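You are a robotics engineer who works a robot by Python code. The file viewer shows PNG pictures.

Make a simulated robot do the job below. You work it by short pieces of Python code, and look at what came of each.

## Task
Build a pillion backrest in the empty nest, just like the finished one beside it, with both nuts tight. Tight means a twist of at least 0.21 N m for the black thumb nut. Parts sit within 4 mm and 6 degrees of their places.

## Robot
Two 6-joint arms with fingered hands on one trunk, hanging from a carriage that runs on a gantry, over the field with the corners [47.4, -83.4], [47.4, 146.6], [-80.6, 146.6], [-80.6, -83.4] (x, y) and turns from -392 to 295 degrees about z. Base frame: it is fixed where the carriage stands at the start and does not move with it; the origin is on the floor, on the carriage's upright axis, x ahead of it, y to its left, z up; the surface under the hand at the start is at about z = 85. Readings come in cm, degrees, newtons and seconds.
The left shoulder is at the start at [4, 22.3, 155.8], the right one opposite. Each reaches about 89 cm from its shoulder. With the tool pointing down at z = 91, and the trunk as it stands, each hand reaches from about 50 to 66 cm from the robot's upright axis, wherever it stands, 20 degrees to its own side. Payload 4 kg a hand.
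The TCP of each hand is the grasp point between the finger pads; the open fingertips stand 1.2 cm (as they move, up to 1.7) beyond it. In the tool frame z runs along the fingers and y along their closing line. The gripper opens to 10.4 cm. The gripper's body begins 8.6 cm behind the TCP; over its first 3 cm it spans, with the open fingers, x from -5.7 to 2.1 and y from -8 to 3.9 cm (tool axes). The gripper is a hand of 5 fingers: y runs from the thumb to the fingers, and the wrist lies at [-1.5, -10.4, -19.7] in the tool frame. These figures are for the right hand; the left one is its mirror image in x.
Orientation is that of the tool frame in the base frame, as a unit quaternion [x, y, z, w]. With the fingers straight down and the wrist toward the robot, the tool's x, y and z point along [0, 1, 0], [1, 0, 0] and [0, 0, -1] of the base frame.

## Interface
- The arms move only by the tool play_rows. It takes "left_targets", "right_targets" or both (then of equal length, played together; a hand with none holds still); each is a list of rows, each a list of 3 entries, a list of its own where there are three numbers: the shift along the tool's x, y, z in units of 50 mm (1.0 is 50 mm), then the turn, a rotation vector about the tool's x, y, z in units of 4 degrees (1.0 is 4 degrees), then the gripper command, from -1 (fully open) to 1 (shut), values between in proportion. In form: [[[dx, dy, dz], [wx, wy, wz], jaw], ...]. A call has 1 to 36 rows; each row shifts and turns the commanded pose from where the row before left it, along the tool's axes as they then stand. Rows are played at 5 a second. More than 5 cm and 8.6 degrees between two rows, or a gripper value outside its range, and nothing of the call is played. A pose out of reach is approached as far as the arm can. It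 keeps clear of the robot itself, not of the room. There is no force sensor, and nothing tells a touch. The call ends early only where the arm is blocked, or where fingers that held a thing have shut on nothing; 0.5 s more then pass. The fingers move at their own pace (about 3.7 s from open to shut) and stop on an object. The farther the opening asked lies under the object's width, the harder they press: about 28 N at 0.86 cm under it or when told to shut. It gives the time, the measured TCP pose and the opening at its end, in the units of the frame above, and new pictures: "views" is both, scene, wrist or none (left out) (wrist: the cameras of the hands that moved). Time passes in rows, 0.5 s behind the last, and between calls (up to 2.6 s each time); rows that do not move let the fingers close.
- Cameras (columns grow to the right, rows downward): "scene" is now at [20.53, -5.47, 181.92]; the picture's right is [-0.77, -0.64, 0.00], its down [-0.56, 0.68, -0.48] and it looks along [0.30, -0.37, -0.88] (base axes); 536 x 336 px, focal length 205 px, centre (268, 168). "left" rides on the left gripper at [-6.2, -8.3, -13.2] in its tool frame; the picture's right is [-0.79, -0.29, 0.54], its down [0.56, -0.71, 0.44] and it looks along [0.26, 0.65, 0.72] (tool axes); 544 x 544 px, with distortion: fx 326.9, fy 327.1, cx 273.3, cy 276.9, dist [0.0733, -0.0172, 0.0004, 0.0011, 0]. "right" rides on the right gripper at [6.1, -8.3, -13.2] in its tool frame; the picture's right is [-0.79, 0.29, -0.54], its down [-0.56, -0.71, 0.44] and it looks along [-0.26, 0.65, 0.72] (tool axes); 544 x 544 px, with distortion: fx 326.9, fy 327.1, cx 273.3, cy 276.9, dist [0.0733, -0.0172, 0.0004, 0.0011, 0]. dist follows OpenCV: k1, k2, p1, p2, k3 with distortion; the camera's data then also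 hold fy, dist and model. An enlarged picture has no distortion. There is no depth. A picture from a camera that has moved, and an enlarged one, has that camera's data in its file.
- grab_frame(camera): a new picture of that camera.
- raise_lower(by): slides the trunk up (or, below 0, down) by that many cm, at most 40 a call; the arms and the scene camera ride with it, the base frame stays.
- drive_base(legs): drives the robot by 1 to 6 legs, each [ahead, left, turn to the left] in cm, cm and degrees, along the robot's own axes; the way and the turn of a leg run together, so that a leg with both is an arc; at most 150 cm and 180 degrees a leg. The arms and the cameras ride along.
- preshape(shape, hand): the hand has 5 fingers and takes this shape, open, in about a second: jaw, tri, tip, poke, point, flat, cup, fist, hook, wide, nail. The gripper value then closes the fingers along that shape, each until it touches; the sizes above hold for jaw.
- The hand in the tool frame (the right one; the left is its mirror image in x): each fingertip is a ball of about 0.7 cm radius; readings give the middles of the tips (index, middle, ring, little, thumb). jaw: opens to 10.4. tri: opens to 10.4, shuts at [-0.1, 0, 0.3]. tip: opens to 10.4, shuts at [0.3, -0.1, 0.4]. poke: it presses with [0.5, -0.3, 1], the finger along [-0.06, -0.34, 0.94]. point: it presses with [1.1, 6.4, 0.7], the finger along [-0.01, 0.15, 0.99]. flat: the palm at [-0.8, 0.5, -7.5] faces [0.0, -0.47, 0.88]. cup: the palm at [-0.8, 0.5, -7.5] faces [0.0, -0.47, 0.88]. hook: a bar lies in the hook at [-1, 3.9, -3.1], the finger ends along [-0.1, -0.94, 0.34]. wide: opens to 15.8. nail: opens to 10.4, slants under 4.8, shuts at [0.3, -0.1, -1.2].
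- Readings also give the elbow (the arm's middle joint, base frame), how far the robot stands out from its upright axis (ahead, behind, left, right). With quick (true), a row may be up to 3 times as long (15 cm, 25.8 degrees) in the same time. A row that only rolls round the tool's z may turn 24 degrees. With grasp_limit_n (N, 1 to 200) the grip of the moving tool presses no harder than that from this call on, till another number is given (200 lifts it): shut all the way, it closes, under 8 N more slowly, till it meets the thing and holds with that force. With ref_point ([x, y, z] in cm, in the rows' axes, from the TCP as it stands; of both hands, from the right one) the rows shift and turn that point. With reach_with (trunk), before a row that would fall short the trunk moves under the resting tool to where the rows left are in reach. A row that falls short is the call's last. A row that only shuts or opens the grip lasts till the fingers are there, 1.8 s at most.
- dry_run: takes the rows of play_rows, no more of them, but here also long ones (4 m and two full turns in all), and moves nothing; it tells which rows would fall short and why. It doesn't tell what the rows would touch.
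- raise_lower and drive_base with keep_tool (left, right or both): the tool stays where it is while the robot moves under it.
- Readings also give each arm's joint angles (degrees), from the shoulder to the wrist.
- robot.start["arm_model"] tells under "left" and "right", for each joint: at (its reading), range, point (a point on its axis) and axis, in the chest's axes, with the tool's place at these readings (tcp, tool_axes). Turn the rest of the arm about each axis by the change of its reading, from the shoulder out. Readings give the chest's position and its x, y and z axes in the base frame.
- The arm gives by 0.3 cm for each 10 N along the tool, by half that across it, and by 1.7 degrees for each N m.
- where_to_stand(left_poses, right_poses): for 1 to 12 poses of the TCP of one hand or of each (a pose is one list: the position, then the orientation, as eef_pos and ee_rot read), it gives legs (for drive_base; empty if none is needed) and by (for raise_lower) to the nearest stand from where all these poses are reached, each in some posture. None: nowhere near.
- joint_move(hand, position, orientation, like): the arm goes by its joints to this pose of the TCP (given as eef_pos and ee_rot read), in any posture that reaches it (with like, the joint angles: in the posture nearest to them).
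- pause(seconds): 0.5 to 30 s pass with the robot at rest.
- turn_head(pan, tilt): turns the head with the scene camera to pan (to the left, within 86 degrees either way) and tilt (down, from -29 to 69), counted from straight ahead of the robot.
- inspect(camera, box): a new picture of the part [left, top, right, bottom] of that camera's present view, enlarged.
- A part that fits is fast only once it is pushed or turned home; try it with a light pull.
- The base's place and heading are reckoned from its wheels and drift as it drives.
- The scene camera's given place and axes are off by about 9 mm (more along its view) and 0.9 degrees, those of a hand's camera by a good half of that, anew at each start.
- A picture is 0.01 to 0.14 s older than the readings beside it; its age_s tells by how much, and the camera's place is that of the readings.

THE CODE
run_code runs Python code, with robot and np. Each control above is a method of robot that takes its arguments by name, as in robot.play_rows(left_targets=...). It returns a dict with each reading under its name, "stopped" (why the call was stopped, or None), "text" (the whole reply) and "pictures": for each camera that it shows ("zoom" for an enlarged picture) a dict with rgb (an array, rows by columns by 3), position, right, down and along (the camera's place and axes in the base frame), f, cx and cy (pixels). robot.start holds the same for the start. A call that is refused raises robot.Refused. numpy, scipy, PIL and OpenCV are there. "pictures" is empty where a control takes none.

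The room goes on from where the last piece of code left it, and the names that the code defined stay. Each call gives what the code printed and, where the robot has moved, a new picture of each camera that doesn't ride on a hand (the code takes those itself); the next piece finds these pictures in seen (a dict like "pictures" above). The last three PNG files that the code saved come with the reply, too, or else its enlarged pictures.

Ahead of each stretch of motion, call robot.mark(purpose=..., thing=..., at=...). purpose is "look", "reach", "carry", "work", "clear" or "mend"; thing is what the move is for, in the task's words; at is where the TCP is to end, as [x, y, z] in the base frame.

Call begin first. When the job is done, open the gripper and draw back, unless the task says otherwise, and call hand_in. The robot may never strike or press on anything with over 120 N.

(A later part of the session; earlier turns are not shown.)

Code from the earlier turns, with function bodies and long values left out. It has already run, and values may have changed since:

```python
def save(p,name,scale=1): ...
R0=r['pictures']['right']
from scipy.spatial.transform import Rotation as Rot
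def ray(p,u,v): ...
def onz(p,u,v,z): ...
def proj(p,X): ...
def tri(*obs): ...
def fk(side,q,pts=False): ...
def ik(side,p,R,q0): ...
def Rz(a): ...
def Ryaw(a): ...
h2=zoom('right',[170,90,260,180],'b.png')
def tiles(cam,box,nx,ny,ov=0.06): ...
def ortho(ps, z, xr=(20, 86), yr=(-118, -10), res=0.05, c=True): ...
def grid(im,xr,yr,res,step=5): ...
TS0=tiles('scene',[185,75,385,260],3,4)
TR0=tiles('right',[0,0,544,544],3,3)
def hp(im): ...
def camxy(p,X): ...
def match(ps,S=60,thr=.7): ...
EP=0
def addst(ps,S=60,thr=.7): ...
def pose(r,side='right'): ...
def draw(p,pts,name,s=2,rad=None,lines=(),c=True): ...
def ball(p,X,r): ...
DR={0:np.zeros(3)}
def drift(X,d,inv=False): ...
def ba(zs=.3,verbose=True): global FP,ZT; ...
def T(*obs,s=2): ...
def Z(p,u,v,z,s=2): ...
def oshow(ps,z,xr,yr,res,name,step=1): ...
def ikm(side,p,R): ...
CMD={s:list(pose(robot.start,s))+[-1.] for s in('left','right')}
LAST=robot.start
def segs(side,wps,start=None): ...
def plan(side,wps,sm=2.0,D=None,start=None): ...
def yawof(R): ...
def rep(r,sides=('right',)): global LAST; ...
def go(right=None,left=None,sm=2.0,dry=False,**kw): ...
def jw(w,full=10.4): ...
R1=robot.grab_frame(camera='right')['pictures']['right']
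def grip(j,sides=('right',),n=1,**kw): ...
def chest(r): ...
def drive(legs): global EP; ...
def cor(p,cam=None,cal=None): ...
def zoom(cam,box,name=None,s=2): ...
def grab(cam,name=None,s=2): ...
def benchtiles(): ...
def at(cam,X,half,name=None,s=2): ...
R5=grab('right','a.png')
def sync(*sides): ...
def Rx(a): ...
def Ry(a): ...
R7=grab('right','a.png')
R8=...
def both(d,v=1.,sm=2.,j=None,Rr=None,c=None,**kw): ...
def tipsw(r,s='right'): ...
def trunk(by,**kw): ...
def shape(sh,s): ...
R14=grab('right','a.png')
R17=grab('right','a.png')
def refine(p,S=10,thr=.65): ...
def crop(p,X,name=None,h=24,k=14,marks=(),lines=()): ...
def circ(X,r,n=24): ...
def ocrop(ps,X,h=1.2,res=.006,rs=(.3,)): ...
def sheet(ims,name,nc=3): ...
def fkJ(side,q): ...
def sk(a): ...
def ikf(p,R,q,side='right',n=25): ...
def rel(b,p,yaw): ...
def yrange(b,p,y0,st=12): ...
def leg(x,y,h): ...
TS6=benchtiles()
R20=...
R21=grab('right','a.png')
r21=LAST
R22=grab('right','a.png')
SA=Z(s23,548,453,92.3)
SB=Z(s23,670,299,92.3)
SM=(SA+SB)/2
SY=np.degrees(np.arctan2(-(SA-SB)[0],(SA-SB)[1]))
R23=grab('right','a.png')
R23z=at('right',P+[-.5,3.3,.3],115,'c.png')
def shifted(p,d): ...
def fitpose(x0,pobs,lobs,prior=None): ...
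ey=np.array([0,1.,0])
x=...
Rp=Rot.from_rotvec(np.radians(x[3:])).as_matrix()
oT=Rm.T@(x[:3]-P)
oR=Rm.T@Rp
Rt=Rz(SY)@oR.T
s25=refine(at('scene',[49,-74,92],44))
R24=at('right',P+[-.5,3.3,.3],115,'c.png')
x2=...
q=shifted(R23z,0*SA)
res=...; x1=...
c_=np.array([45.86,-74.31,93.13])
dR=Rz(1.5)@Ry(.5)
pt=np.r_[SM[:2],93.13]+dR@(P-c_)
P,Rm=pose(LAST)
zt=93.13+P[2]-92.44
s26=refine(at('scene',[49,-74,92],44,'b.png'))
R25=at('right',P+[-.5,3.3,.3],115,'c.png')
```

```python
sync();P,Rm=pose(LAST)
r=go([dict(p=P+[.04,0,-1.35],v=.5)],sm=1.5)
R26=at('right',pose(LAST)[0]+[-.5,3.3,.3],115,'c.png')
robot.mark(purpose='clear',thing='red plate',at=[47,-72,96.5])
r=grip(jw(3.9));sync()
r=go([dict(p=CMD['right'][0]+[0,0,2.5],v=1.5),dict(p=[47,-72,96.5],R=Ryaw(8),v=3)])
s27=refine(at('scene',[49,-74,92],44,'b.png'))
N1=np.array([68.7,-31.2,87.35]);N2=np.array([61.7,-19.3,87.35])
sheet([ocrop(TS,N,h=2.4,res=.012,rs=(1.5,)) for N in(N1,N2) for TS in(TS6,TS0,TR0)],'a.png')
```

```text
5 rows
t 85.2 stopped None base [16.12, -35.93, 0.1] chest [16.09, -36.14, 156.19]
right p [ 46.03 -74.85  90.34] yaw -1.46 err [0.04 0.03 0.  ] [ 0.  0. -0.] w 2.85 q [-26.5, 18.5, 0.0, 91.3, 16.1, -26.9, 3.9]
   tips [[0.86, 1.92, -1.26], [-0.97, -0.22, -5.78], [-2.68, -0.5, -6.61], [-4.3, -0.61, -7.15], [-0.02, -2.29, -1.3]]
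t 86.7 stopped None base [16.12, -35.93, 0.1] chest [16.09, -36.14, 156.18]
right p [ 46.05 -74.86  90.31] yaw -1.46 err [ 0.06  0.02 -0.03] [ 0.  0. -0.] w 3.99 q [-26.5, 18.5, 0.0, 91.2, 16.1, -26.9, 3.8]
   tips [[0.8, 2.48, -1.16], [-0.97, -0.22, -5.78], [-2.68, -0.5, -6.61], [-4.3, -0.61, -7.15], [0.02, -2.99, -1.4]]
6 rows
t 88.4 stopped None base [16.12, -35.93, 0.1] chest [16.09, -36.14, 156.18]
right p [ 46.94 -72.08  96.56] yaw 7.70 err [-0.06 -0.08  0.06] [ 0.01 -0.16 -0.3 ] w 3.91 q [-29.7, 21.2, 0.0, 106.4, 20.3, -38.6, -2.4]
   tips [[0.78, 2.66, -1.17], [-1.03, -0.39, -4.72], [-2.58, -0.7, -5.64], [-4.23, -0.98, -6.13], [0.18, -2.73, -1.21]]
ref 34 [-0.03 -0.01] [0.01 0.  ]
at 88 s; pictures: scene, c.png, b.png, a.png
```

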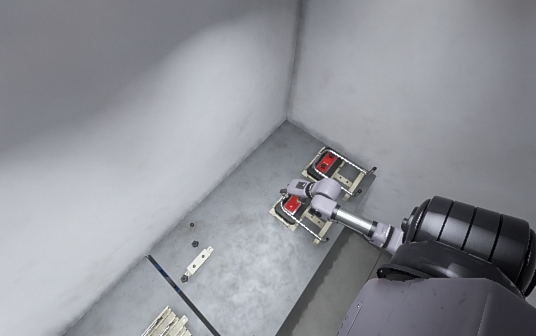

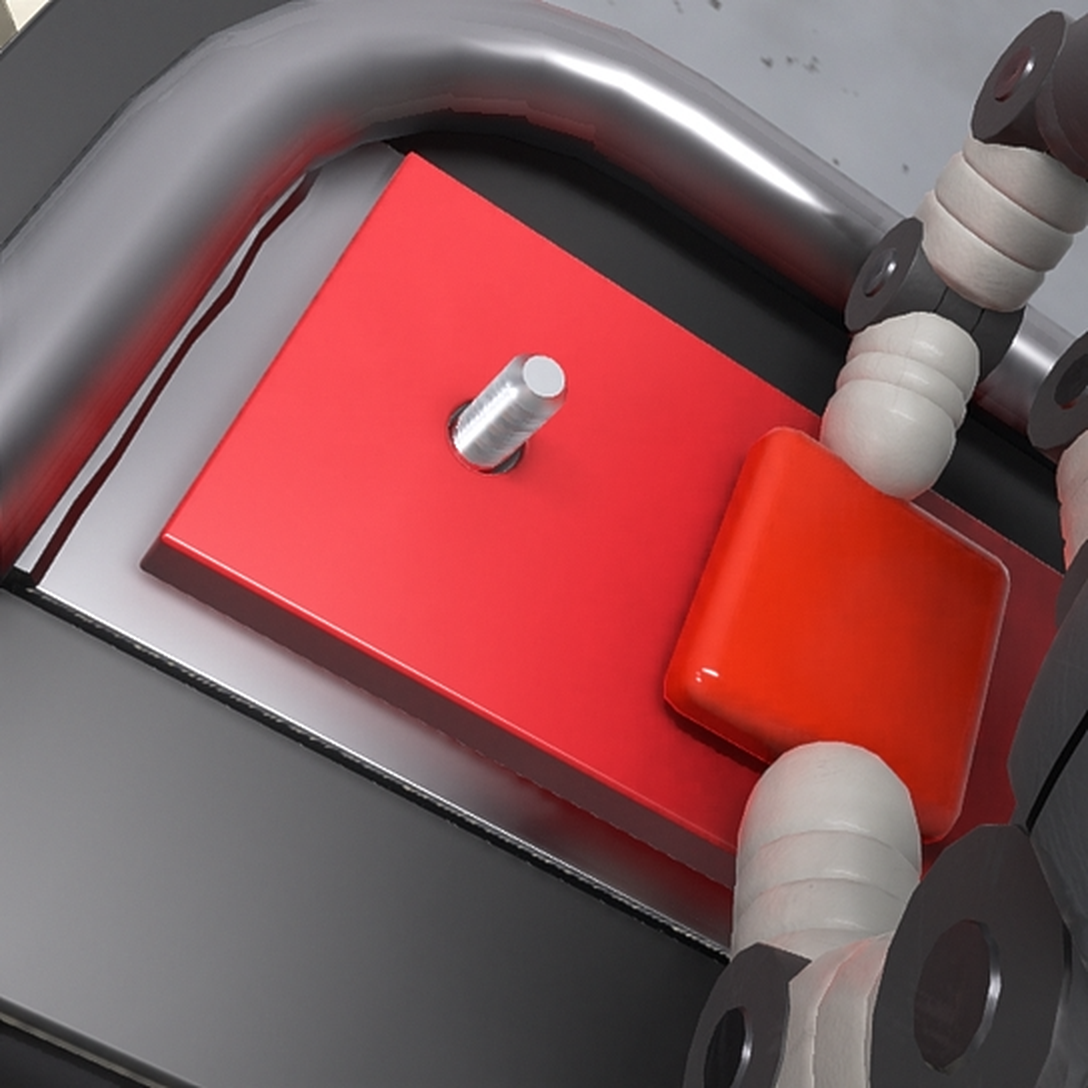

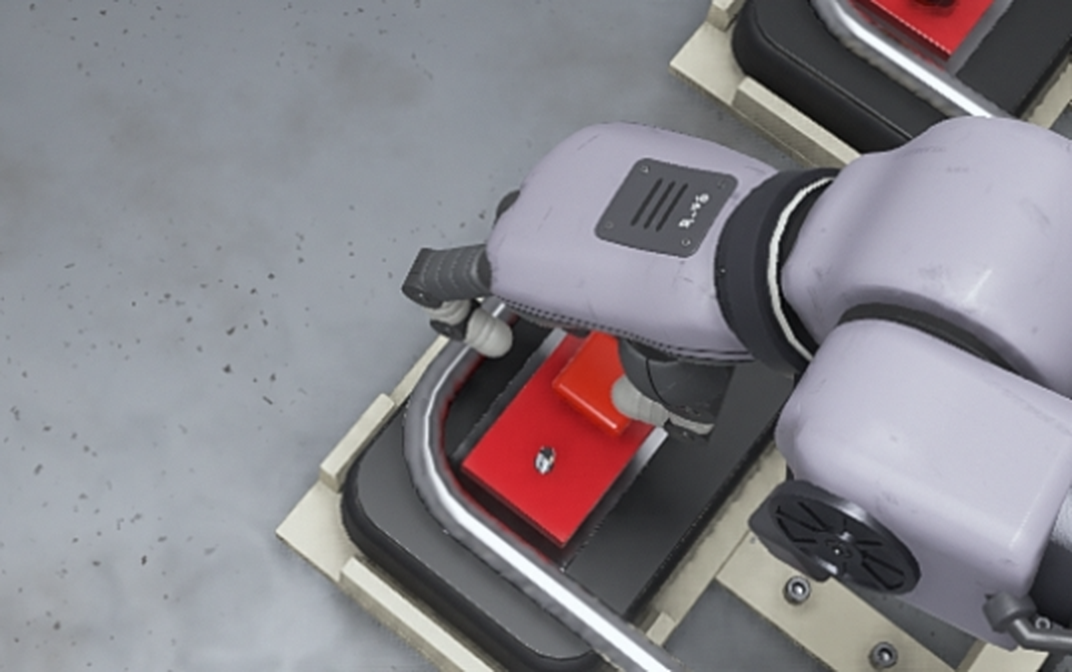

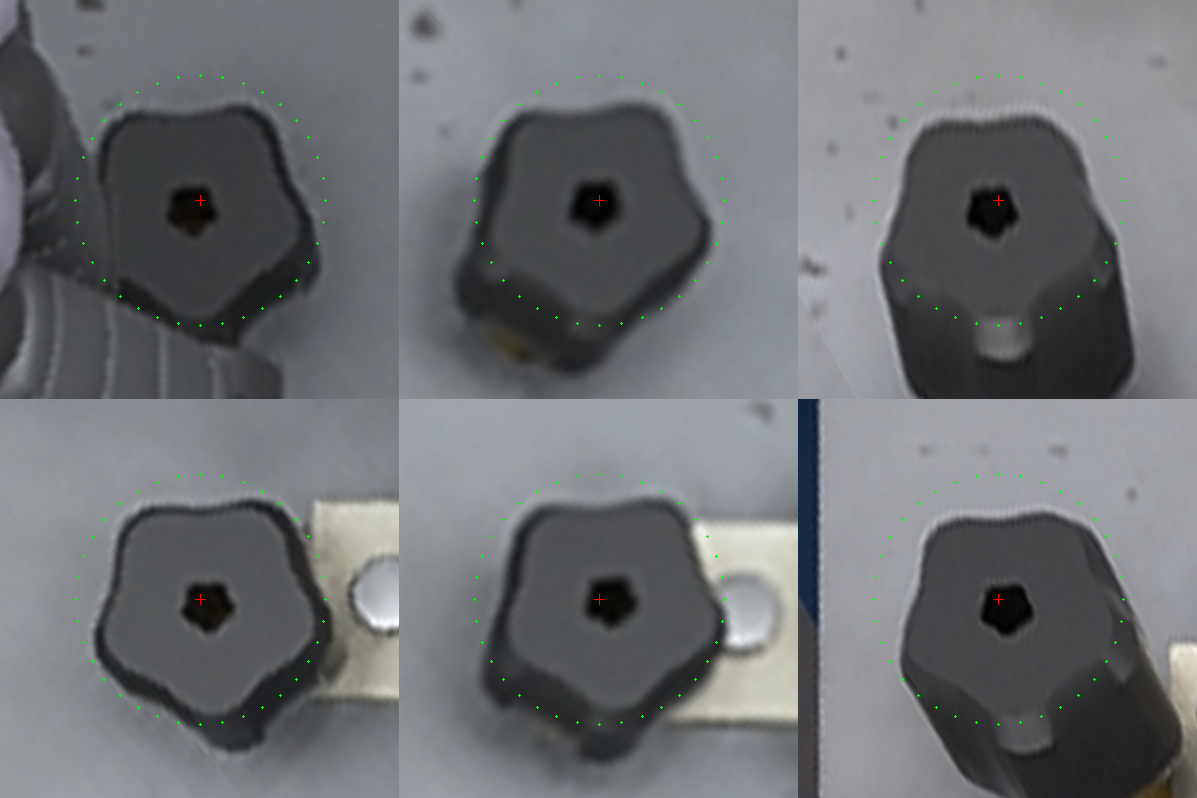

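```python
print('red top',T((s27,462,466),(grab('right','a.png'),0,0))[0] if 0 else '')
for b in [(16,-36,0,156.2),(13,-36,0,156.2),(10,-36,0,156.2),(10,-33,0,156.2),(7,-33,0,156.2)]:
    for S_ in(SA,SB):
        q=ikf(*rel(b,[S_[0],S_[1],93.3],0),[0,30,0,80,10,-45,0],n=60)[0];Q={0:q}
        for sg in(1,-1):
            q=Q[0]
            for a in range(12,181,12): q=ikf(*rel(b,[S_[0],S_[1],93.3],sg*a),q)[0];Q[sg*a]=q
        A=np.array([Q[a] for a in range(-144,145,12)])
        print(b,yrange(b,[S_[0],S_[1],93.3],0),'maxstep',np.abs(np.diff(A,axis=0)).max(0).round(0),'min',A.min(0).round(0),'max',A.max(0).round(0))
for N,yw in(([68.6,-31.1],40),([61.6,-19.4],40)):
  for b in [(16,-36,30,156.2),(16,-36,35,156.2),(14,-30,25,156.2),(14,-30,30,156.2),(13,-22,15,156.2),(13,-22,20,156.2),(10,-28,35,156.2),(10,-28,40,156.2),(10,-20,30,156.2),(10,-15,25,156.2)]:
    print(N,b,[round(ikf(*rel(b,N+[z],yw),[10,10,0,80,20,-65,-30],n=60)[1]) for z in(86.8,96)])
sync();P,Rm=pose(LAST)
rows,_=plan('right',[dict(p=[45.9,-78.4,94],R=Ryaw(0))],sm=.01)
rows+=[[[0,0,0],[0,0,-6],0]]*6+[[[0,0,0],[0,0,6],0]]*12
print(robot.dry_run(right_targets=rows)['text'])
```

```text
red top 
(16, -36, 0, 156.2) [-168, 144, -75] maxstep [ 4.  4.  0.  3. 15.  9. 18.] min [ -29.   -5.    0.   73.  -44. -111. -146.] max [  5.  29.   0. 101.  66. -35. 144.]
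(16, -36, 0, 156.2) [-168, 156, -80] maxstep [ 5.  4.  0.  4. 18. 10. 21.] min [ -29.    6.    0.   64.  -32. -109. -153.] max [  9.  39.   0.  96.  79. -29. 142.]
(13, -36, 0, 156.2) [-168, 156, -74] maxstep [ 4.  4.  0.  4. 15.  9. 18.] min [ -24.   -4.    0.   67.  -43. -111. -148.] max [ 11.  27.   0.  99.  65. -37. 145.]
(13, -36, 0, 156.2) [-168, 156, -79] maxstep [ 5.  4.  0.  5. 17.  9. 20.] min [ -24.    6.    0.   54.  -32. -107. -156.] max [ 17.  36.   0.  93.  76. -32. 142.]
(10, -36, 0, 156.2) [-168, 156, -73] maxstep [ 4.  4.  0.  5. 15.  8. 18.] min [ -19.   -4.    0.   57.  -43. -109. -150.] max [ 18.  25.   0.  95.  63. -39. 146.]
(10, -36, 0, 156.2) [-168, 156, -78] maxstep [ 5.  4.  0.  6. 16.  9. 20.] min [ -18.    5.    0.   41.  -32. -104. -160.] max [ 25.  34.   0.  90.  74. -35. 142.]
(10, -33, 0, 156.2) [-168, 156, -72] maxstep [ 5.  4.  0.  5. 15.  9. 18.] min [ -19.   -0.    0.   53.  -39. -107. -153.] max [ 20.  29.   0.  94.  67. -37. 144.]
(10, -33, 0, 156.2) [-180, 144, -76] maxstep [ 6.  4.  0.  7. 17.  9. 21.] min [ -18.    9.    0.   27.  -29.  -98. -166.] max [ 32.  37.   0.  87.  77. -33. 140.]
(7, -33, 0, 156.2) [-168, 156, -71] maxstep [ 5.  4.  0.  6. 15.  8. 18.] min [ -14.   -0.    0.   38.  -39. -103. -157.] max [ 29.  27.   0.  90.  65. -39. 145.]
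(7, -33, 0, 156.2) [-168, 96, -75] maxstep [13.  3.  0. 25. 16. 11. 20.] min [ -13.    8.    0.   11.  -29. -103. -171.] max [ 42.  34.   0.  83.  74. -35. 141.]
[68.6, -31.1] (16, -36, 30, 156.2) [9, 7]
[68.6, -31.1] (16, -36, 35, 156.2) [12, 12]
[68.6, -31.1] (14, -30, 25, 156.2) [12, 12]
[68.6, -31.1] (14, -30, 30, 156.2) [16, 16]
[68.6, -31.1] (13, -22, 15, 156.2) [13, 13]
[68.6, -31.1] (13, -22, 20, 156.2) [17, 18]
[68.6, -31.1] (10, -28, 35, 156.2) [23, 27]
[68.6, -31.1] (10, -28, 40, 156.2) [27, 32]
[68.6, -31.1] (10, -20, 30, 156.2) [28, 32]
[68.6, -31.1] (10, -15, 25, 156.2) [29, 33]
[61.6, -19.4] (16, -36, 30, 156.2) [-5, -10]
[61.6, -19.4] (16, -36, 35, 156.2) [-2, -7]
[61.6, -19.4] (14, -30, 25, 156.2) [-3, -7]
[61.6, -19.4] (14, -30, 30, 156.2) [0, -3]
[61.6, -19.4] (13, -22, 15, 156.2) [-1, -5]
[61.6, -19.4] (13, -22, 20, 156.2) [2, -1]
[61.6, -19.4] (10, -28, 35, 156.2) [8, 7]
[61.6, -19.4] (10, -28, 40, 156.2) [11, 11]
[61.6, -19.4] (10, -20, 30, 156.2) [12, 12]
[61.6, -19.4] (10, -15, 25, 156.2) [14, 14]
every row is in reach
right fingertips at the last pose, as now bent (base frame): [[44.3, -80.6, 95.2], [45.7, -77.3, 98.7], [45.0, -75.9, 99.6], [44.2, -74.5, 100.2], [48.2, -76.9, 95.3]]
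at 88 s; pictures: scene
```

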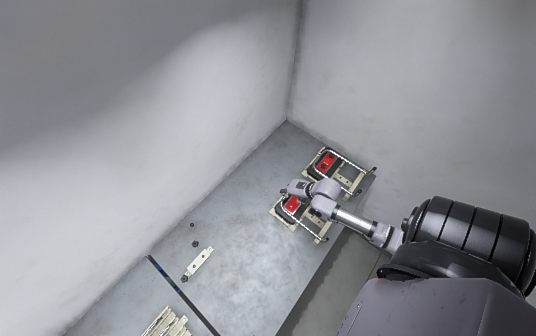

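```python
N1=np.array([68.6,-31.12,0]);N2=np.array([61.63,-19.4,0]);EP4=EP
robot.mark(purpose='reach',thing='first black thumb nut',at=[68.6,-31.1,86.9])
shape('tri','right')
r=drive([[0,0,33]])
TS7=benchtiles();addst(TS7,S=30);ba()
n1_=drift(N1,DR[EP4]);sync()
r=go([dict(p=n1_+[-.7,-2,93],R=Ryaw(39.5),j=jw(4.2),v=3),dict(p=n1_+[0,0,90],v=2)])
R27=grab('right','a.png');s28=refine(at('scene',n1_+[0,0,87],44,'b.png'));TR9=tiles('right',[0,0,544,544],2,2);addst(TR9,S=15)
oshow(TS7,91.0,(22,58),(-115,-60),.035,'o1.png',2)
```

```text
t 89.3 stopped None base [16.12, -35.93, 0.1] chest [16.09, -36.14, 156.18]
right p [ 46.95 -72.09  96.54] yaw 7.70 err [ 0.01 -0.01 -0.02] [ 0.09 -0.08  0.  ] w 9.43 q [-29.7, 21.2, 0.0, 106.3, 20.4, -38.5, -2.3]
   tips [[1.15, 5.82, 0.34], [-0.97, 5.44, 0.46], [-2.58, -0.7, -5.64], [-4.23, -0.98, -6.13], [0.02, -5.88, 0.27]]
t 91.6 stopped None base [16.27, -36.28, 32.8] chest [16.09, -36.14, 156.18]
right p [ 61.41 -49.75  96.4 ] yaw 40.35 err [ 0.01 -0.   -0.02] [ 0.01  0.08 -0.  ] w 9.63 q [-29.6, 21.1, 0.0, 106.3, 20.3, -38.6, -2.4]
   tips [[1.15, 5.82, 0.34], [-1.04, 5.95, 0.41], [-2.58, -0.7, -5.64], [-4.23, -0.98, -6.13], [0.02, -5.88, 0.27]]
left p [ 27.08  15.11 102.09] yaw 17.66 err [0.03 0.02 0.08] [ 0.12 -0.23  0.05] w 3.45 q [-21.4, 28.6, 0.0, 110.1, 30.9, -49.5, -7.5]
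   tips [[-0.83, 2.32, -1.2], [1.02, -0.42, -4.68], [2.66, -0.71, -5.46], [4.15, -1.02, -6.2], [-0.05, -2.54, -1.36]]
[43.0, 15.8, 45.7, 42.8]
scene 413 matches; shift [-0.02  0.12] spread [0.08 0.12]
scene [-0.61  0.97 -0.51 -0.07  0.84 -0.18] sd [0.04 0.04 0.1  0.02 0.04 0.06]
right [-0.07 -0.26 -0.03  0.42 -0.35  0.05] sd [0.04 0.03 0.05 0.04 0.04 0.05]
z 85.21 sd 0.07 drift {5: array([0., 0., 0.]), 0: array([ 0.  , -0.06, -0.03]), 1: array([-0.03,  0.08,  0.  ]), 2: array([-0.05,  0.1 , -0.  ]), 3: array([-0.02,  0.22, -0.02]), 4: array([-0.05,  0.05, -0.01])}
med err [0.008, 0.005, 0.01, 0.01, 0.011, 0.011, 0.007, 0.01, 0.009, 0.011, 0.007, 0.01, 0.007, 0.006, 0.005, 0.006] max station [0.07 0.04 0.12 0.09 0.1  0.06]
10 rows
t 101.6 stopped None base [16.27, -36.28, 32.8] chest [16.09, -36.13, 156.19]
right p [ 68.52 -31.08  90.16] yaw 39.43 err [-0.04 -0.01  0.16] [ 0.05  0.1  -0.07] w 4.24 q [1.3, -2.0, 0.0, 72.8, 3.9, -37.5, -9.5]
   tips [[0.83, 2.79, 0.4], [-0.96, 2.72, 0.34], [-2.58, -0.7, -5.53], [-4.14, -1.06, -6.17], [0.02, -2.92, 0.28]]
ref 52 [-0.   -0.03] [0.05 0.04]
right 22 matches; shift [0.1  0.09] spread [0.04 0.03]
at 102 s; pictures: scene, a.png, b.png, o1.png
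```

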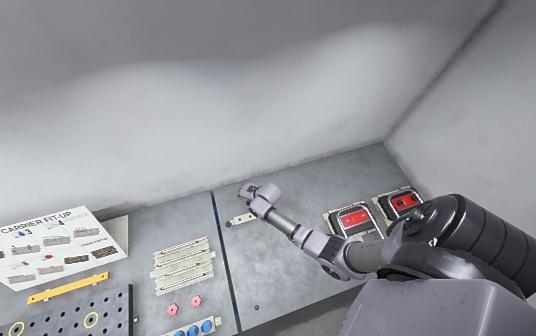

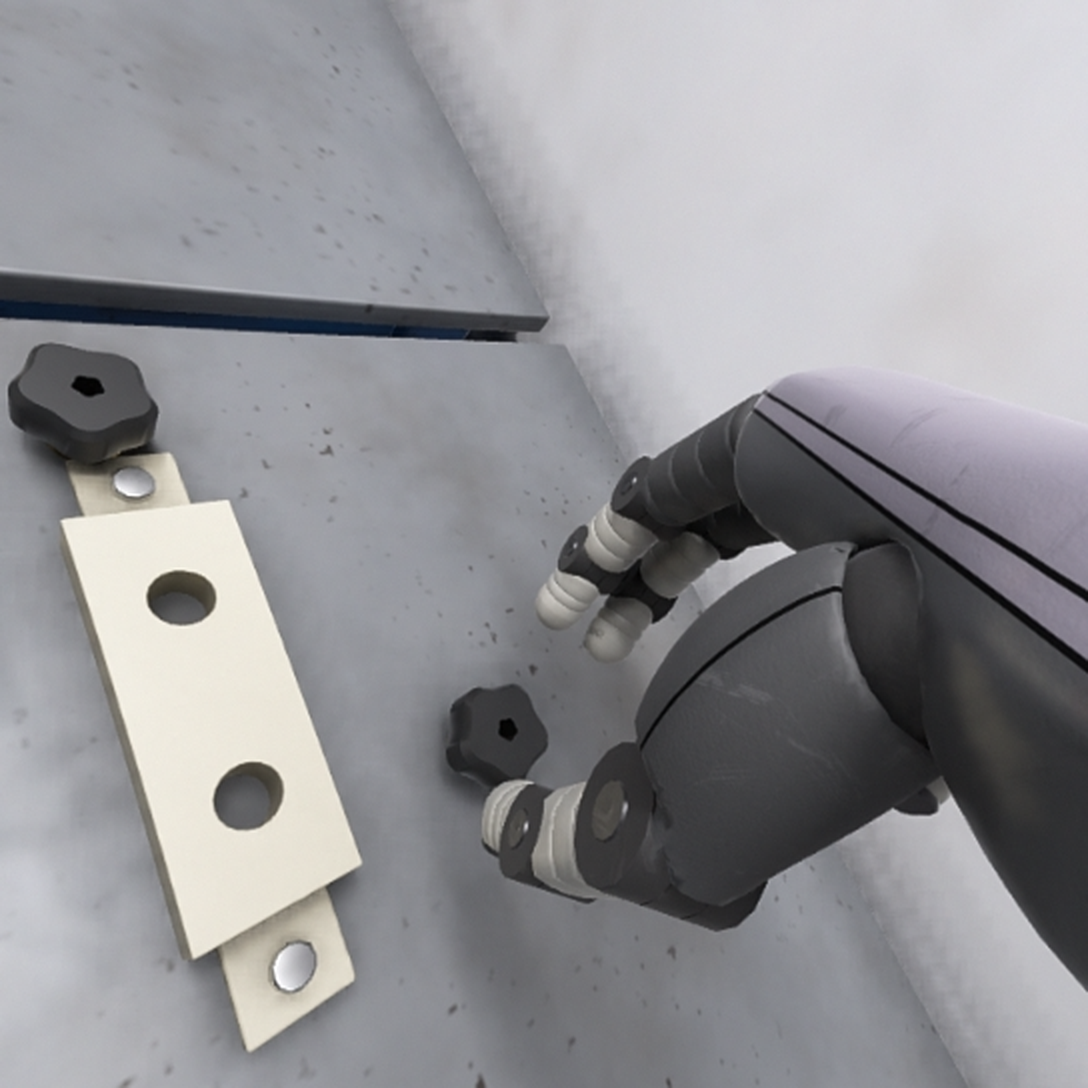

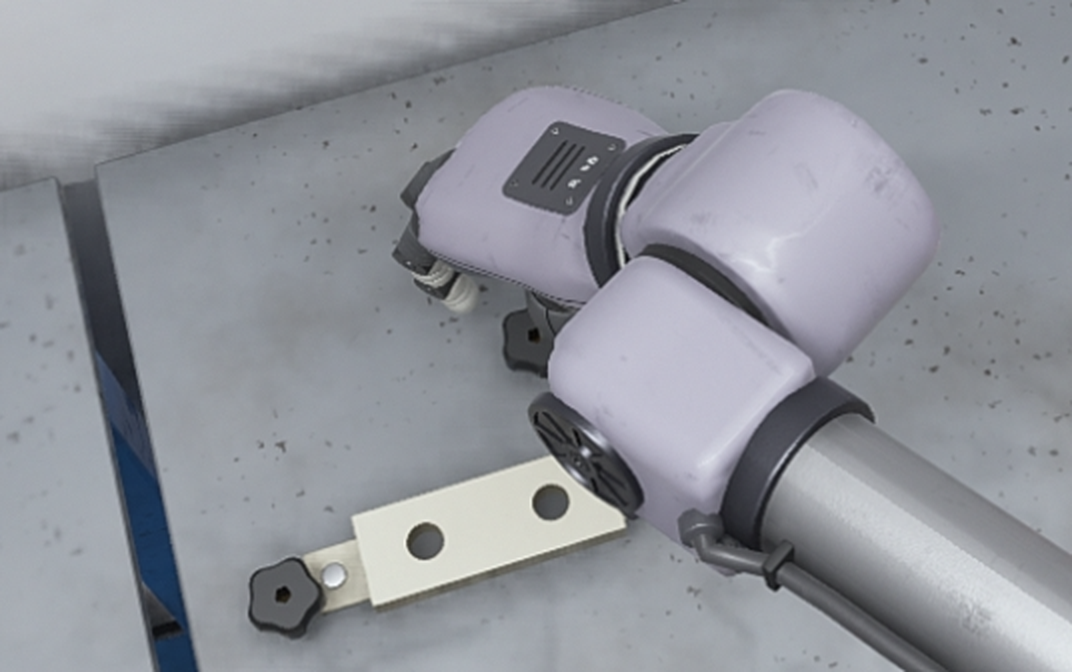

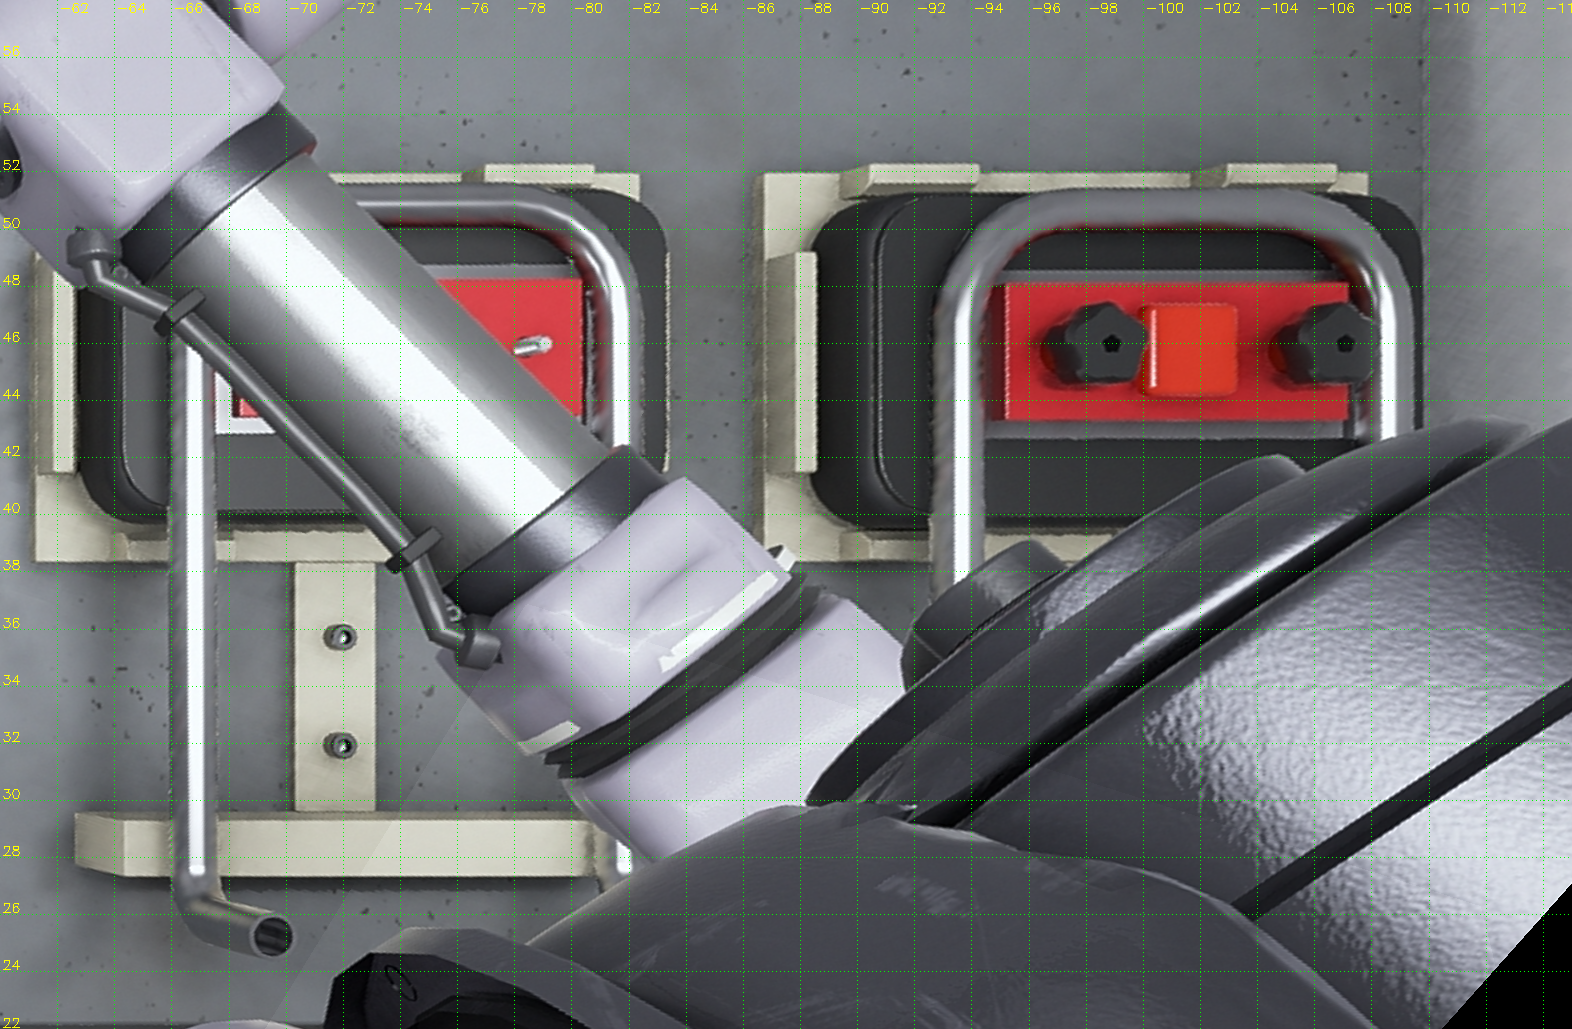

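```python
nc=Z(R27,507,729,87.33);print(nc,T((s28,533,335),(R27,507,729)),Z(s28,533,335,87.33))
sync();pn=nc*[1,1,0]+Ryaw(39.5)@[.05,0,0]+[0,0,86.8]
r=go([dict(p=pn+[0,0,1.6],R=Ryaw(39.5),v=1.4,j=jw(3.6)),dict(p=pn,v=.9)],sm=1.5)
r=grip(1,grasp_limit_n=14)
P,Rm=pose(LAST);R28=at('right',P,80,'a.png');r28=LAST
robot.mark(purpose='carry',thing='first black thumb nut',at=[45.9,-78.4,93.8])
sync();r=go([dict(p=P+[0,0,2],v=.9),dict(p=P+[-.5,-1.5,9.5],v=3)])
P,Rm=pose(LAST);R29=at('right',P,80,'c.png');s29=refine(at('scene',P,44,'b.png'))
```

```text
[ 68.62 -30.9   87.33] (array([ 68.44, -30.93,  87.6 ]), [0.02, 0.02]) [ 68.54 -30.95  87.33]
5 rows
t 103.0 stopped None base [16.27, -36.28, 32.8] chest [16.09, -36.14, 156.18]
right p [ 68.68 -30.79  86.6 ] yaw 39.43 err [ 0.1   0.07 -0.2 ] [ 0.05  0.1  -0.07] w 3.71 q [4.6, -2.0, 0.0, 62.1, 4.7, -30.0, -10.3]
   tips [[0.81, 2.59, 0.44], [-1.05, 2.51, 0.49], [-2.58, -0.7, -5.53], [-4.14, -1.06, -6.17], [0.02, -2.54, 0.29]]
t 104.7 stopped None base [16.27, -36.28, 32.8] chest [16.09, -36.14, 156.19]
right p [ 68.69 -30.78  86.62] yaw 39.43 err [ 0.11  0.08 -0.18] [ 0.05  0.1  -0.07] w 1.87 q [4.6, -2.0, 0.0, 62.1, 4.6, -30.1, -10.2]
   tips [[0.72, 1.56, 0.39], [-0.92, 1.62, 0.38], [-2.57, -0.69, -6.01], [-4.21, -1.0, -6.43], [-0.07, -1.86, 0.31]]
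7 rows
t 106.5 stopped None base [16.27, -36.28, 32.8] chest [16.09, -36.14, 156.18]
right p [ 68.04 -32.21  96.3 ] yaw 39.43 err [-0.15  0.07  0.18] [ 0.05 -0.15 -0.  ] w 1.9 q [-3.5, -1.4, 0.0, 89.8, 3.9, -49.5, -8.6]
   tips [[0.7, 1.44, 0.31], [-0.92, 1.62, 0.38], [-2.77, -0.41, -6.55], [-4.31, -0.69, -7.05], [-0.05, -1.78, 0.36]]
ref 55 [ 0.   -0.04] [0.05 0.03]
at 106 s; pictures: scene, a.png, c.png, b.png
```

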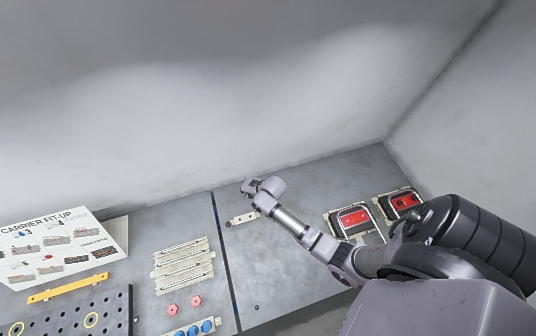

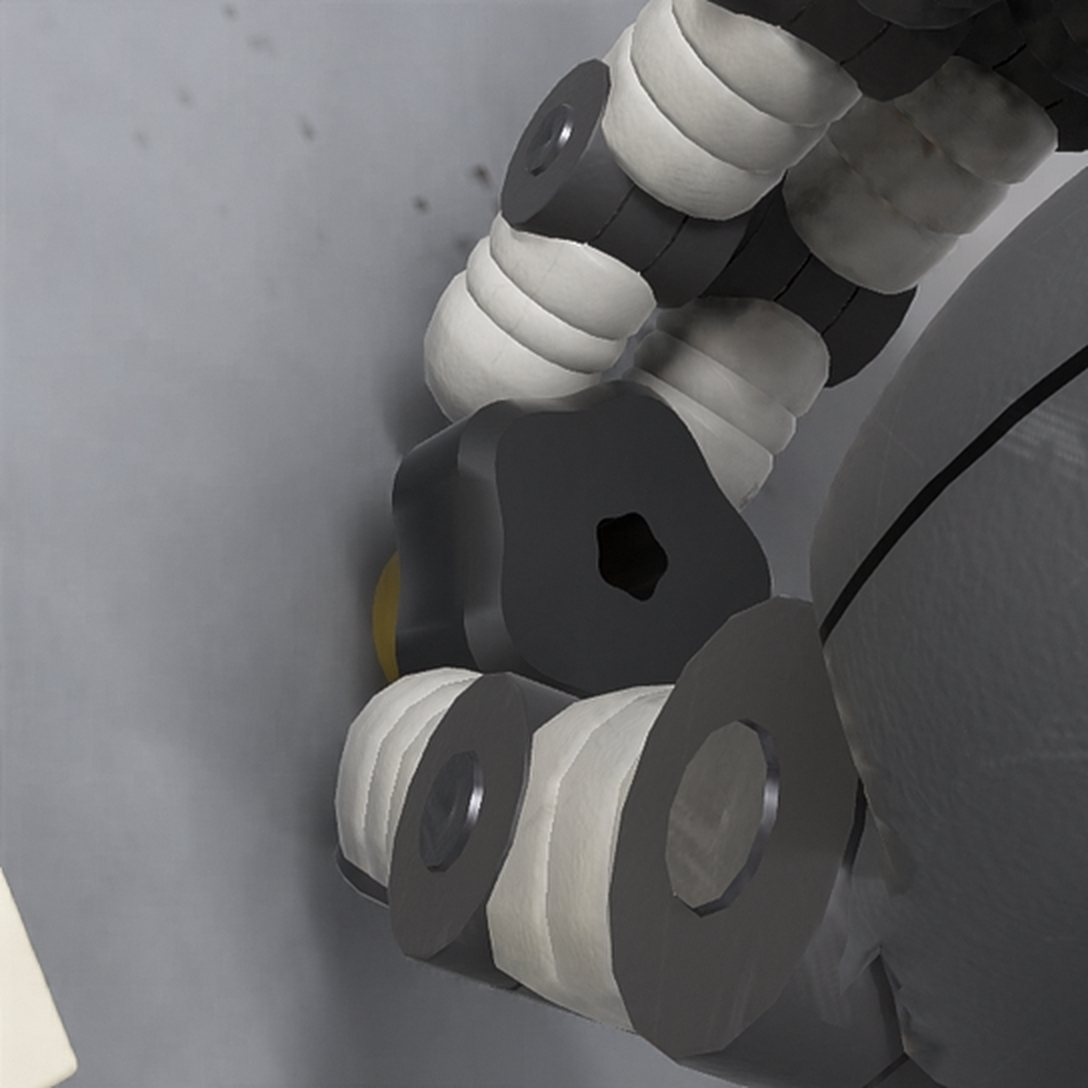

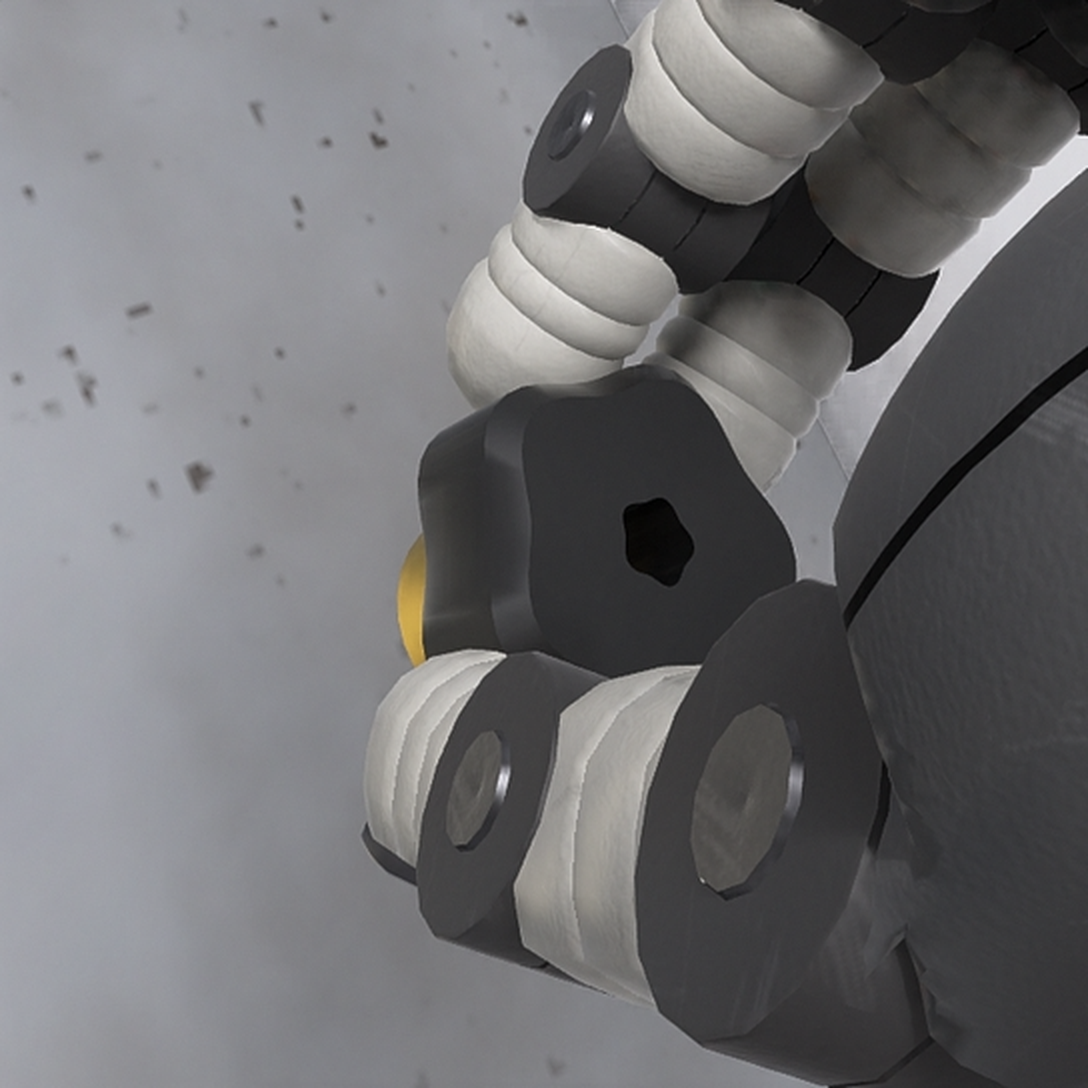

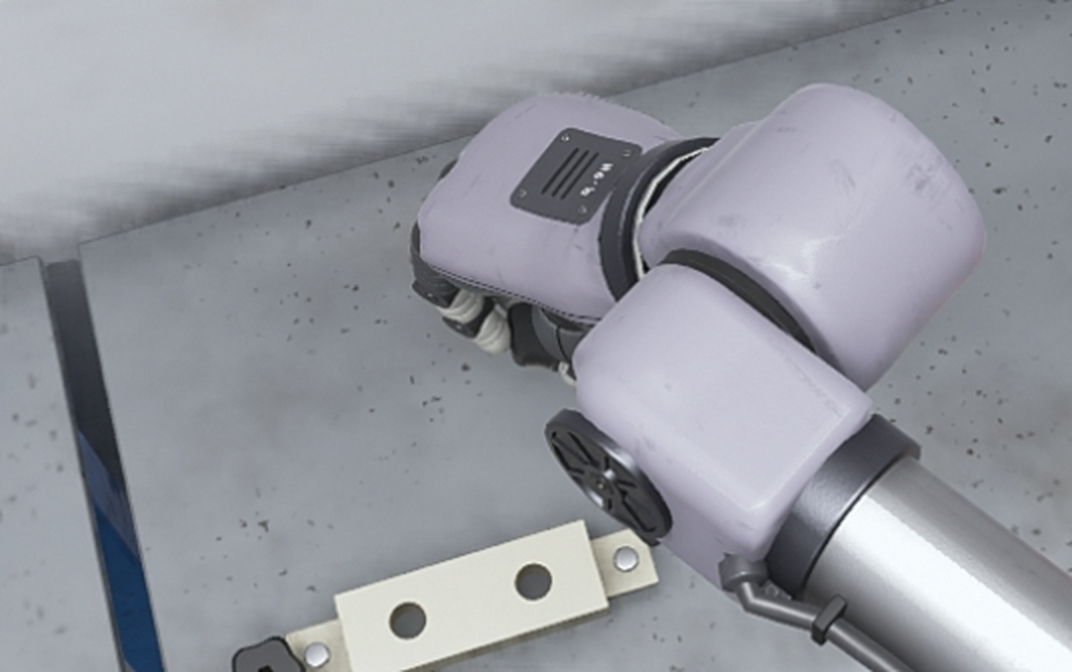

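```python
def tool(r,X): P,Rm=pose(r);return Rm.T@(X-P)
print('nut top in tool',tool(r28,Z(R28,632,556,87.33)),tool(LAST,Z(R29,658,541,LAST['right_eef_pos'][2]+.71)))
r=drive([leg(14,-36,0)])
TS8=benchtiles();addst(TS8,S=30);ba(verbose=False)
sb_=drift(SB,DR[EP4]);sa_=drift(SA,DR[EP4]);print(sa_,sb_);sync()
W=[dict(p=sb_*[1,1,0]+[0,0,95.9],R=Ryaw(144))]
d=go(W,dry=True)
if 'every row' in d['text']:
    r=go(W);P,Rm=pose(LAST);R30=at('right',P+[0,0,-1.5],80,'c.png');s30=refine(at('scene',P+[3,3,-2],44,'b.png'))
```

```text
nut top in tool [-0.33 -0.08 -0.71] [-0.49  0.14 -0.71]
t 108.6 stopped None base [14.13, -35.39, 0.4] chest [14.24, -35.44, 156.14]
right p [ 60.19 -60.09  96.19] yaw 6.81 err [-0.09  0.14  0.18] [ 0.06 -0.05 -0.  ] w 1.9 q [-3.5, -1.3, 0.0, 89.7, 3.9, -49.5, -8.6]
   tips [[0.7, 1.44, 0.31], [-0.92, 1.62, 0.38], [-2.77, -0.41, -6.55], [-4.31, -0.69, -7.05], [-0.05, -1.78, 0.36]]
left p [ 51.11   1.94 102.1 ] yaw -14.95 err [0.02 0.03 0.09] [ 0.21 -0.27  0.05] w 3.45 q [-21.4, 28.5, 0.0, 110.1, 30.8, -49.5, -7.5]
   tips [[-0.78, 2.29, -1.15], [1.02, -0.42, -4.68], [2.66, -0.71, -5.46], [4.15, -1.02, -6.2], [-0.05, -2.54, -1.36]]
[51.4, 10.3, 45.7, 31.5]
scene 460 matches; shift [ 0.06 -0.06] spread [0.07 0.14]
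[ 45.81 -70.48  92.27] [ 45.85 -78.46  92.27]
20 rows: every row is in reach
right fingertips at the last pose, as now bent (base frame): [[44.3, -78.2, 95.7], [45.1, -76.7, 95.6], [47.7, -76.5, 102.6], [48.9, -75.4, 103.1], [47.3, -79.5, 95.7]]
20 rows
t 113.0 stopped None base [14.13, -35.39, 0.4] chest [14.23, -35.44, 156.14]
right p [ 45.86 -78.48  96.  ] yaw 144.00 err [ 0.01 -0.02  0.1 ] [-0.    0.26  0.  ] w 1.86 q [10.5, 24.0, 0.0, 67.2, 41.1, -112.8, -151.0]
   tips [[0.68, 1.36, 0.43], [-0.92, 1.62, 0.38], [-2.77, -0.41, -6.55], [-4.31, -0.69, -7.05], [-0.05, -1.78, 0.36]]
ref 48 [-0.05  0.  ] [0.03 0.04]
at 113 s; pictures: scene, c.png, b.png
```

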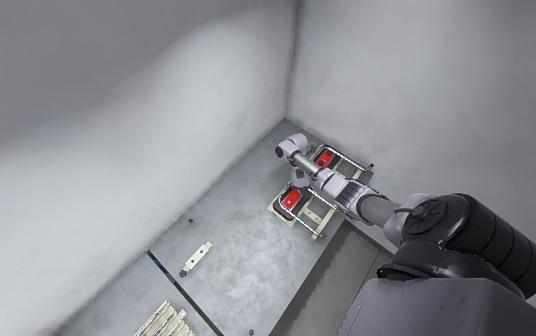

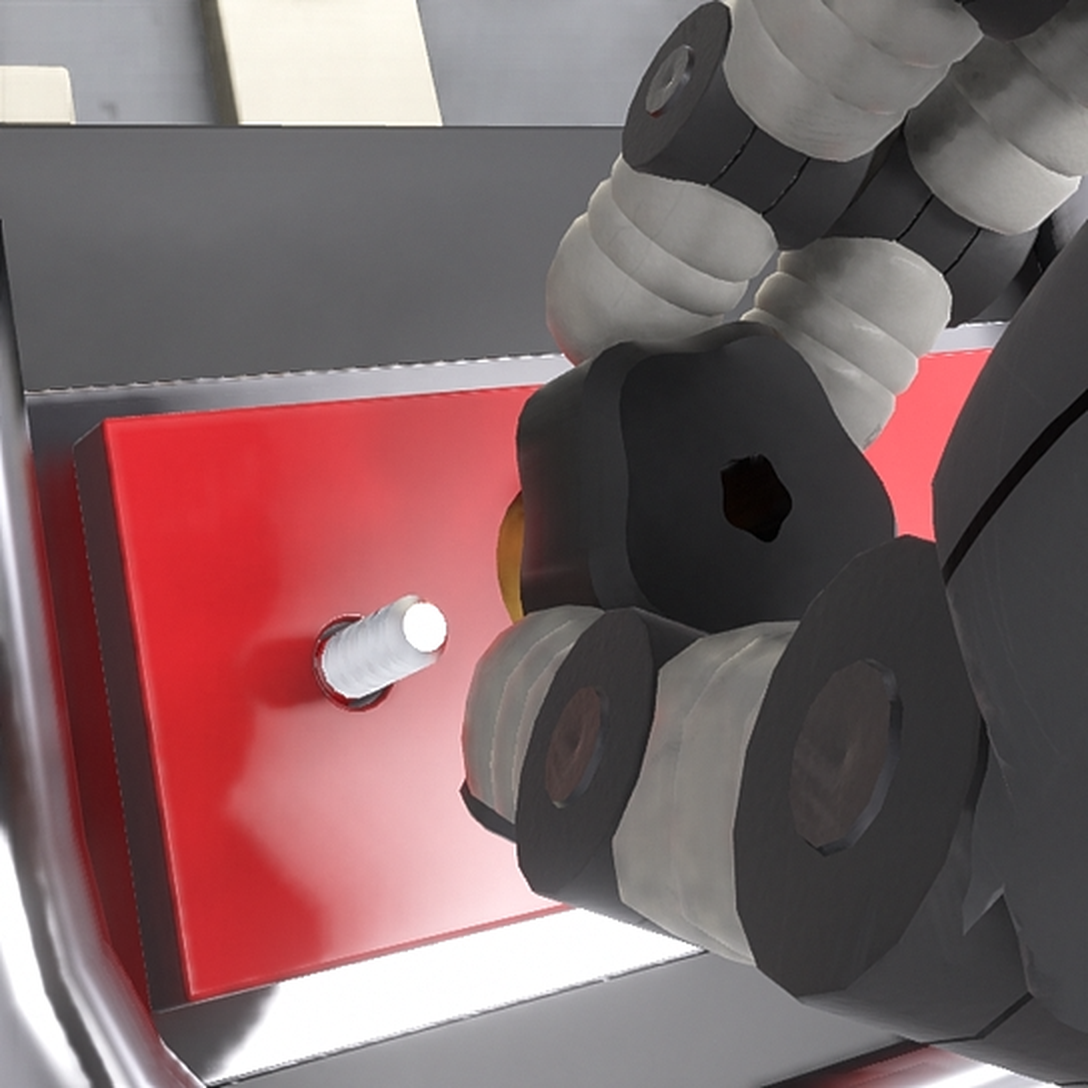

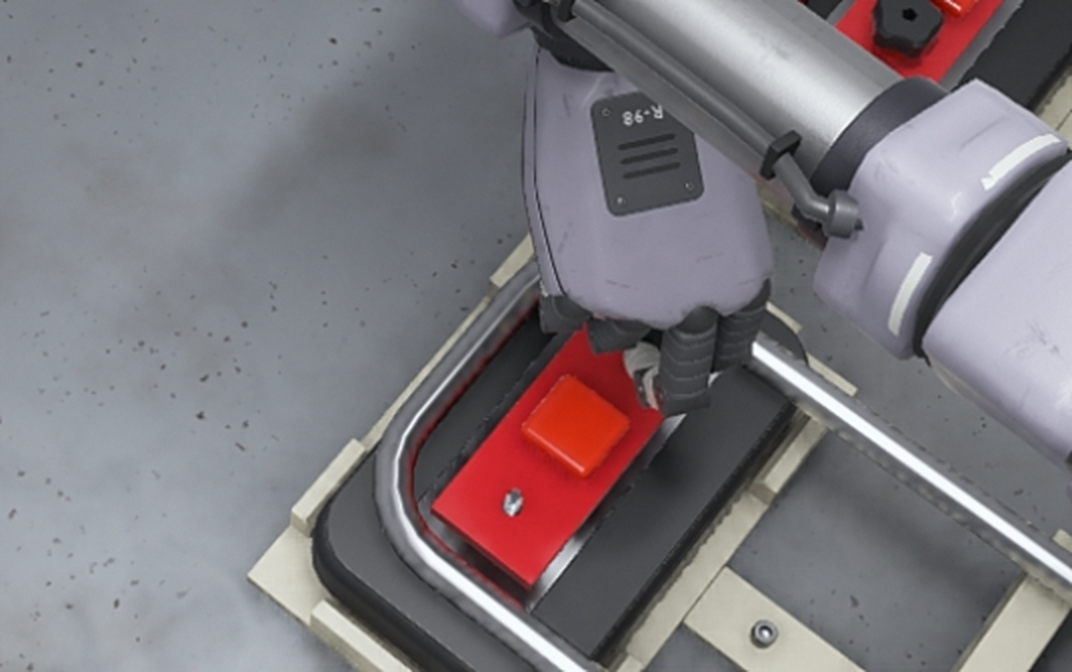

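```python
seq=[(R20,[66.12,-65.37,88.5],None),(R21,[66.25,-65.72,85.19],[.2,-.18,-.06]),(R22,[66.15,-65.49,87.63],[-.1,.23,.04]),(R23,[48.14,-74.88,94.4],[-.03,-.14,.1]),(R24,[46.14,-74.87,92.44],[.11,-.04,-.23]),(R25,[45.95,-74.88,91.69],[-.2,.12,.05]),(R26,[46.03,-74.85,90.34],[.04,.03,0]),
(R27,[68.52,-31.08,90.16],None),(R28,[68.69,-30.78,86.62],[.11,.08,-.18]),(R29,[68.04,-32.21,96.3],[-.15,.07,.18]),(R30,[45.86,-78.48,96.0],None),(R0,[30.91,-46.84,106.51],None),(R1,[44.07,-27.69,95.84],None),(R5,[45.37,-73.65,91.07],None),(R7,[45.49,-72.71,96.4],None),(R8,[38.12,-55.65,89.9],None),(R14,[45.16,-55.5,89.49],None),(R17,[40.95,-81.54,92.3],None)]
def camR(p):
    R=np.stack([p['right'],p['down'],p['along']],1);U,_,Vt=np.linalg.svd(R);return U@Vt
offs=np.array([camR(p).T@(np.array(t)-p['position']) for p,t,e in seq]);print(offs.mean(0),offs.std(0));OFF=offs.mean(0)
prev=None
for p,t,e in seq:
    tc=p['position']+camR(p)@OFF;t=np.array(t)
    if e is not None: print('tcp err',np.array(e),'cam-based err',(tc-prev[0])-((t-e)-prev[1]))
    prev=(tc,t)
RCT=Rot.from_matrix([camR(R0).T@pose(robot.start)[1],camR(R30).T@pose(LAST)[1],camR(R28).T@pose(r28)[1],camR(R21).T@pose(r21)[1]]);print(np.degrees((RCT*RCT.mean().inv()).as_rotvec()));RCT=RCT.mean().as_matrix();print(-RCT.T@OFF)
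```

```text
[ 0.14  3.39 16.41] [0.11 0.08 0.11]
tcp err [ 0.2  -0.18 -0.06] cam-based err [ 0.21 -0.05 -0.01]
tcp err [-0.1   0.23  0.04] cam-based err [-0.16 -0.02 -0.04]
tcp err [-0.03 -0.14  0.1 ] cam-based err [0.09 0.04 0.05]
tcp err [ 0.11 -0.04 -0.23] cam-based err [ 0.02  0.16 -0.09]
tcp err [-0.2   0.12  0.05] cam-based err [-0.13 -0.04  0.05]
tcp err [0.04 0.03 0.  ] cam-based err [ 0.14 -0.09  0.17]
tcp err [ 0.11  0.08 -0.18] cam-based err [-0.04 -0.04  0.09]
tcp err [-0.15  0.07  0.18] cam-based err [0.14 0.11 0.13]
[[ 0.09  0.01  0.13]
 [ 0.02 -0.03 -0.05]
 [ 0.05 -0.02 -0.05]
 [-0.16  0.04 -0.03]]
[  6.23  -8.27 -13.17]
at 113 s; pictures: none, as the robot has not moved
```

```python
def tcam(p): return p['position']+camR(p)@OFF
def tpic(p):
    # the picture in the tool frame
    q=dict(p);q.pop('ep',None);q['position']=-RCT.T@OFF;q['right'],q['down'],q['along']=RCT;return q
def wpic(p,P,R):
    q=tpic(p);q['position']=P+R@q['position']
    for k in('right','down','along'): q[k]=R@q[k]
    return q
def TZ(p,u,v,z): return Z(tpic(p),u,v,z)
print(tcam(R27),tcam(R28),tcam(R29),tcam(R30))
zg=np.mean([86.6,86.62,tcam(R28)[2],90.16-3.36,tcam(R27)[2]-3.36,96.3-9.5,tcam(R29)[2]-9.5]);ztop=zg-87.33;print(zg,ztop)
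zn=np.mean([96.0,tcam(R30)[2],zg+9.5-.04-.29]);print(zn)
print(TZ(R28,632,556,ztop),TZ(R29,658,541,ztop),TZ(R30,757,497,ztop))
print('stud',TZ(R30,425,627,zn-92.27),'base',TZ(R30,348,668,zn-90.9),'width',np.linalg.norm(TZ(R30,105,418,zn-91)-TZ(R30,189,1002,zn-91)))
NT=TZ(R30,757,497,ztop)
P,Rm=pose(LAST);w=wpic(R30,P,Rm);X=P+Rm@NT
w27=wpic(R27,np.array([68.52,-31.08,zg+3.36]),Ryaw(39.43));X27=Z(w27,507,729,87.33)
sheet([ocrop([w],X,h=2.4,res=.01,rs=(1.3,1.45)),ocrop([w],X-[0,0,2.12],h=2.4,res=.01,rs=(.8,.9)),ocrop([w27],X27,h=2.4,res=.01,rs=(1.3,1.45)),ocrop([h2],Z(h2,348,430,87.33)-[0,0,2.12],h=2.4,res=.01,rs=(.8,.9))],'a.png',2)
```

```text
[ 68.58 -30.98  90.01] [ 68.6  -30.8   86.74] [ 68.24 -32.19  96.37] [ 45.84 -78.32  96.01]
86.72451238855331 -0.6054876114466907
95.967916301544
[-0.37 -0.01 -0.61] [-0.4  -0.   -0.61] [-0.4  -0.   -0.61]
stud [-0.03 -0.13  3.7 ] base [-0.01 -0.19  5.07] width 4.79460719780231
at 113 s; pictures: a.png
```

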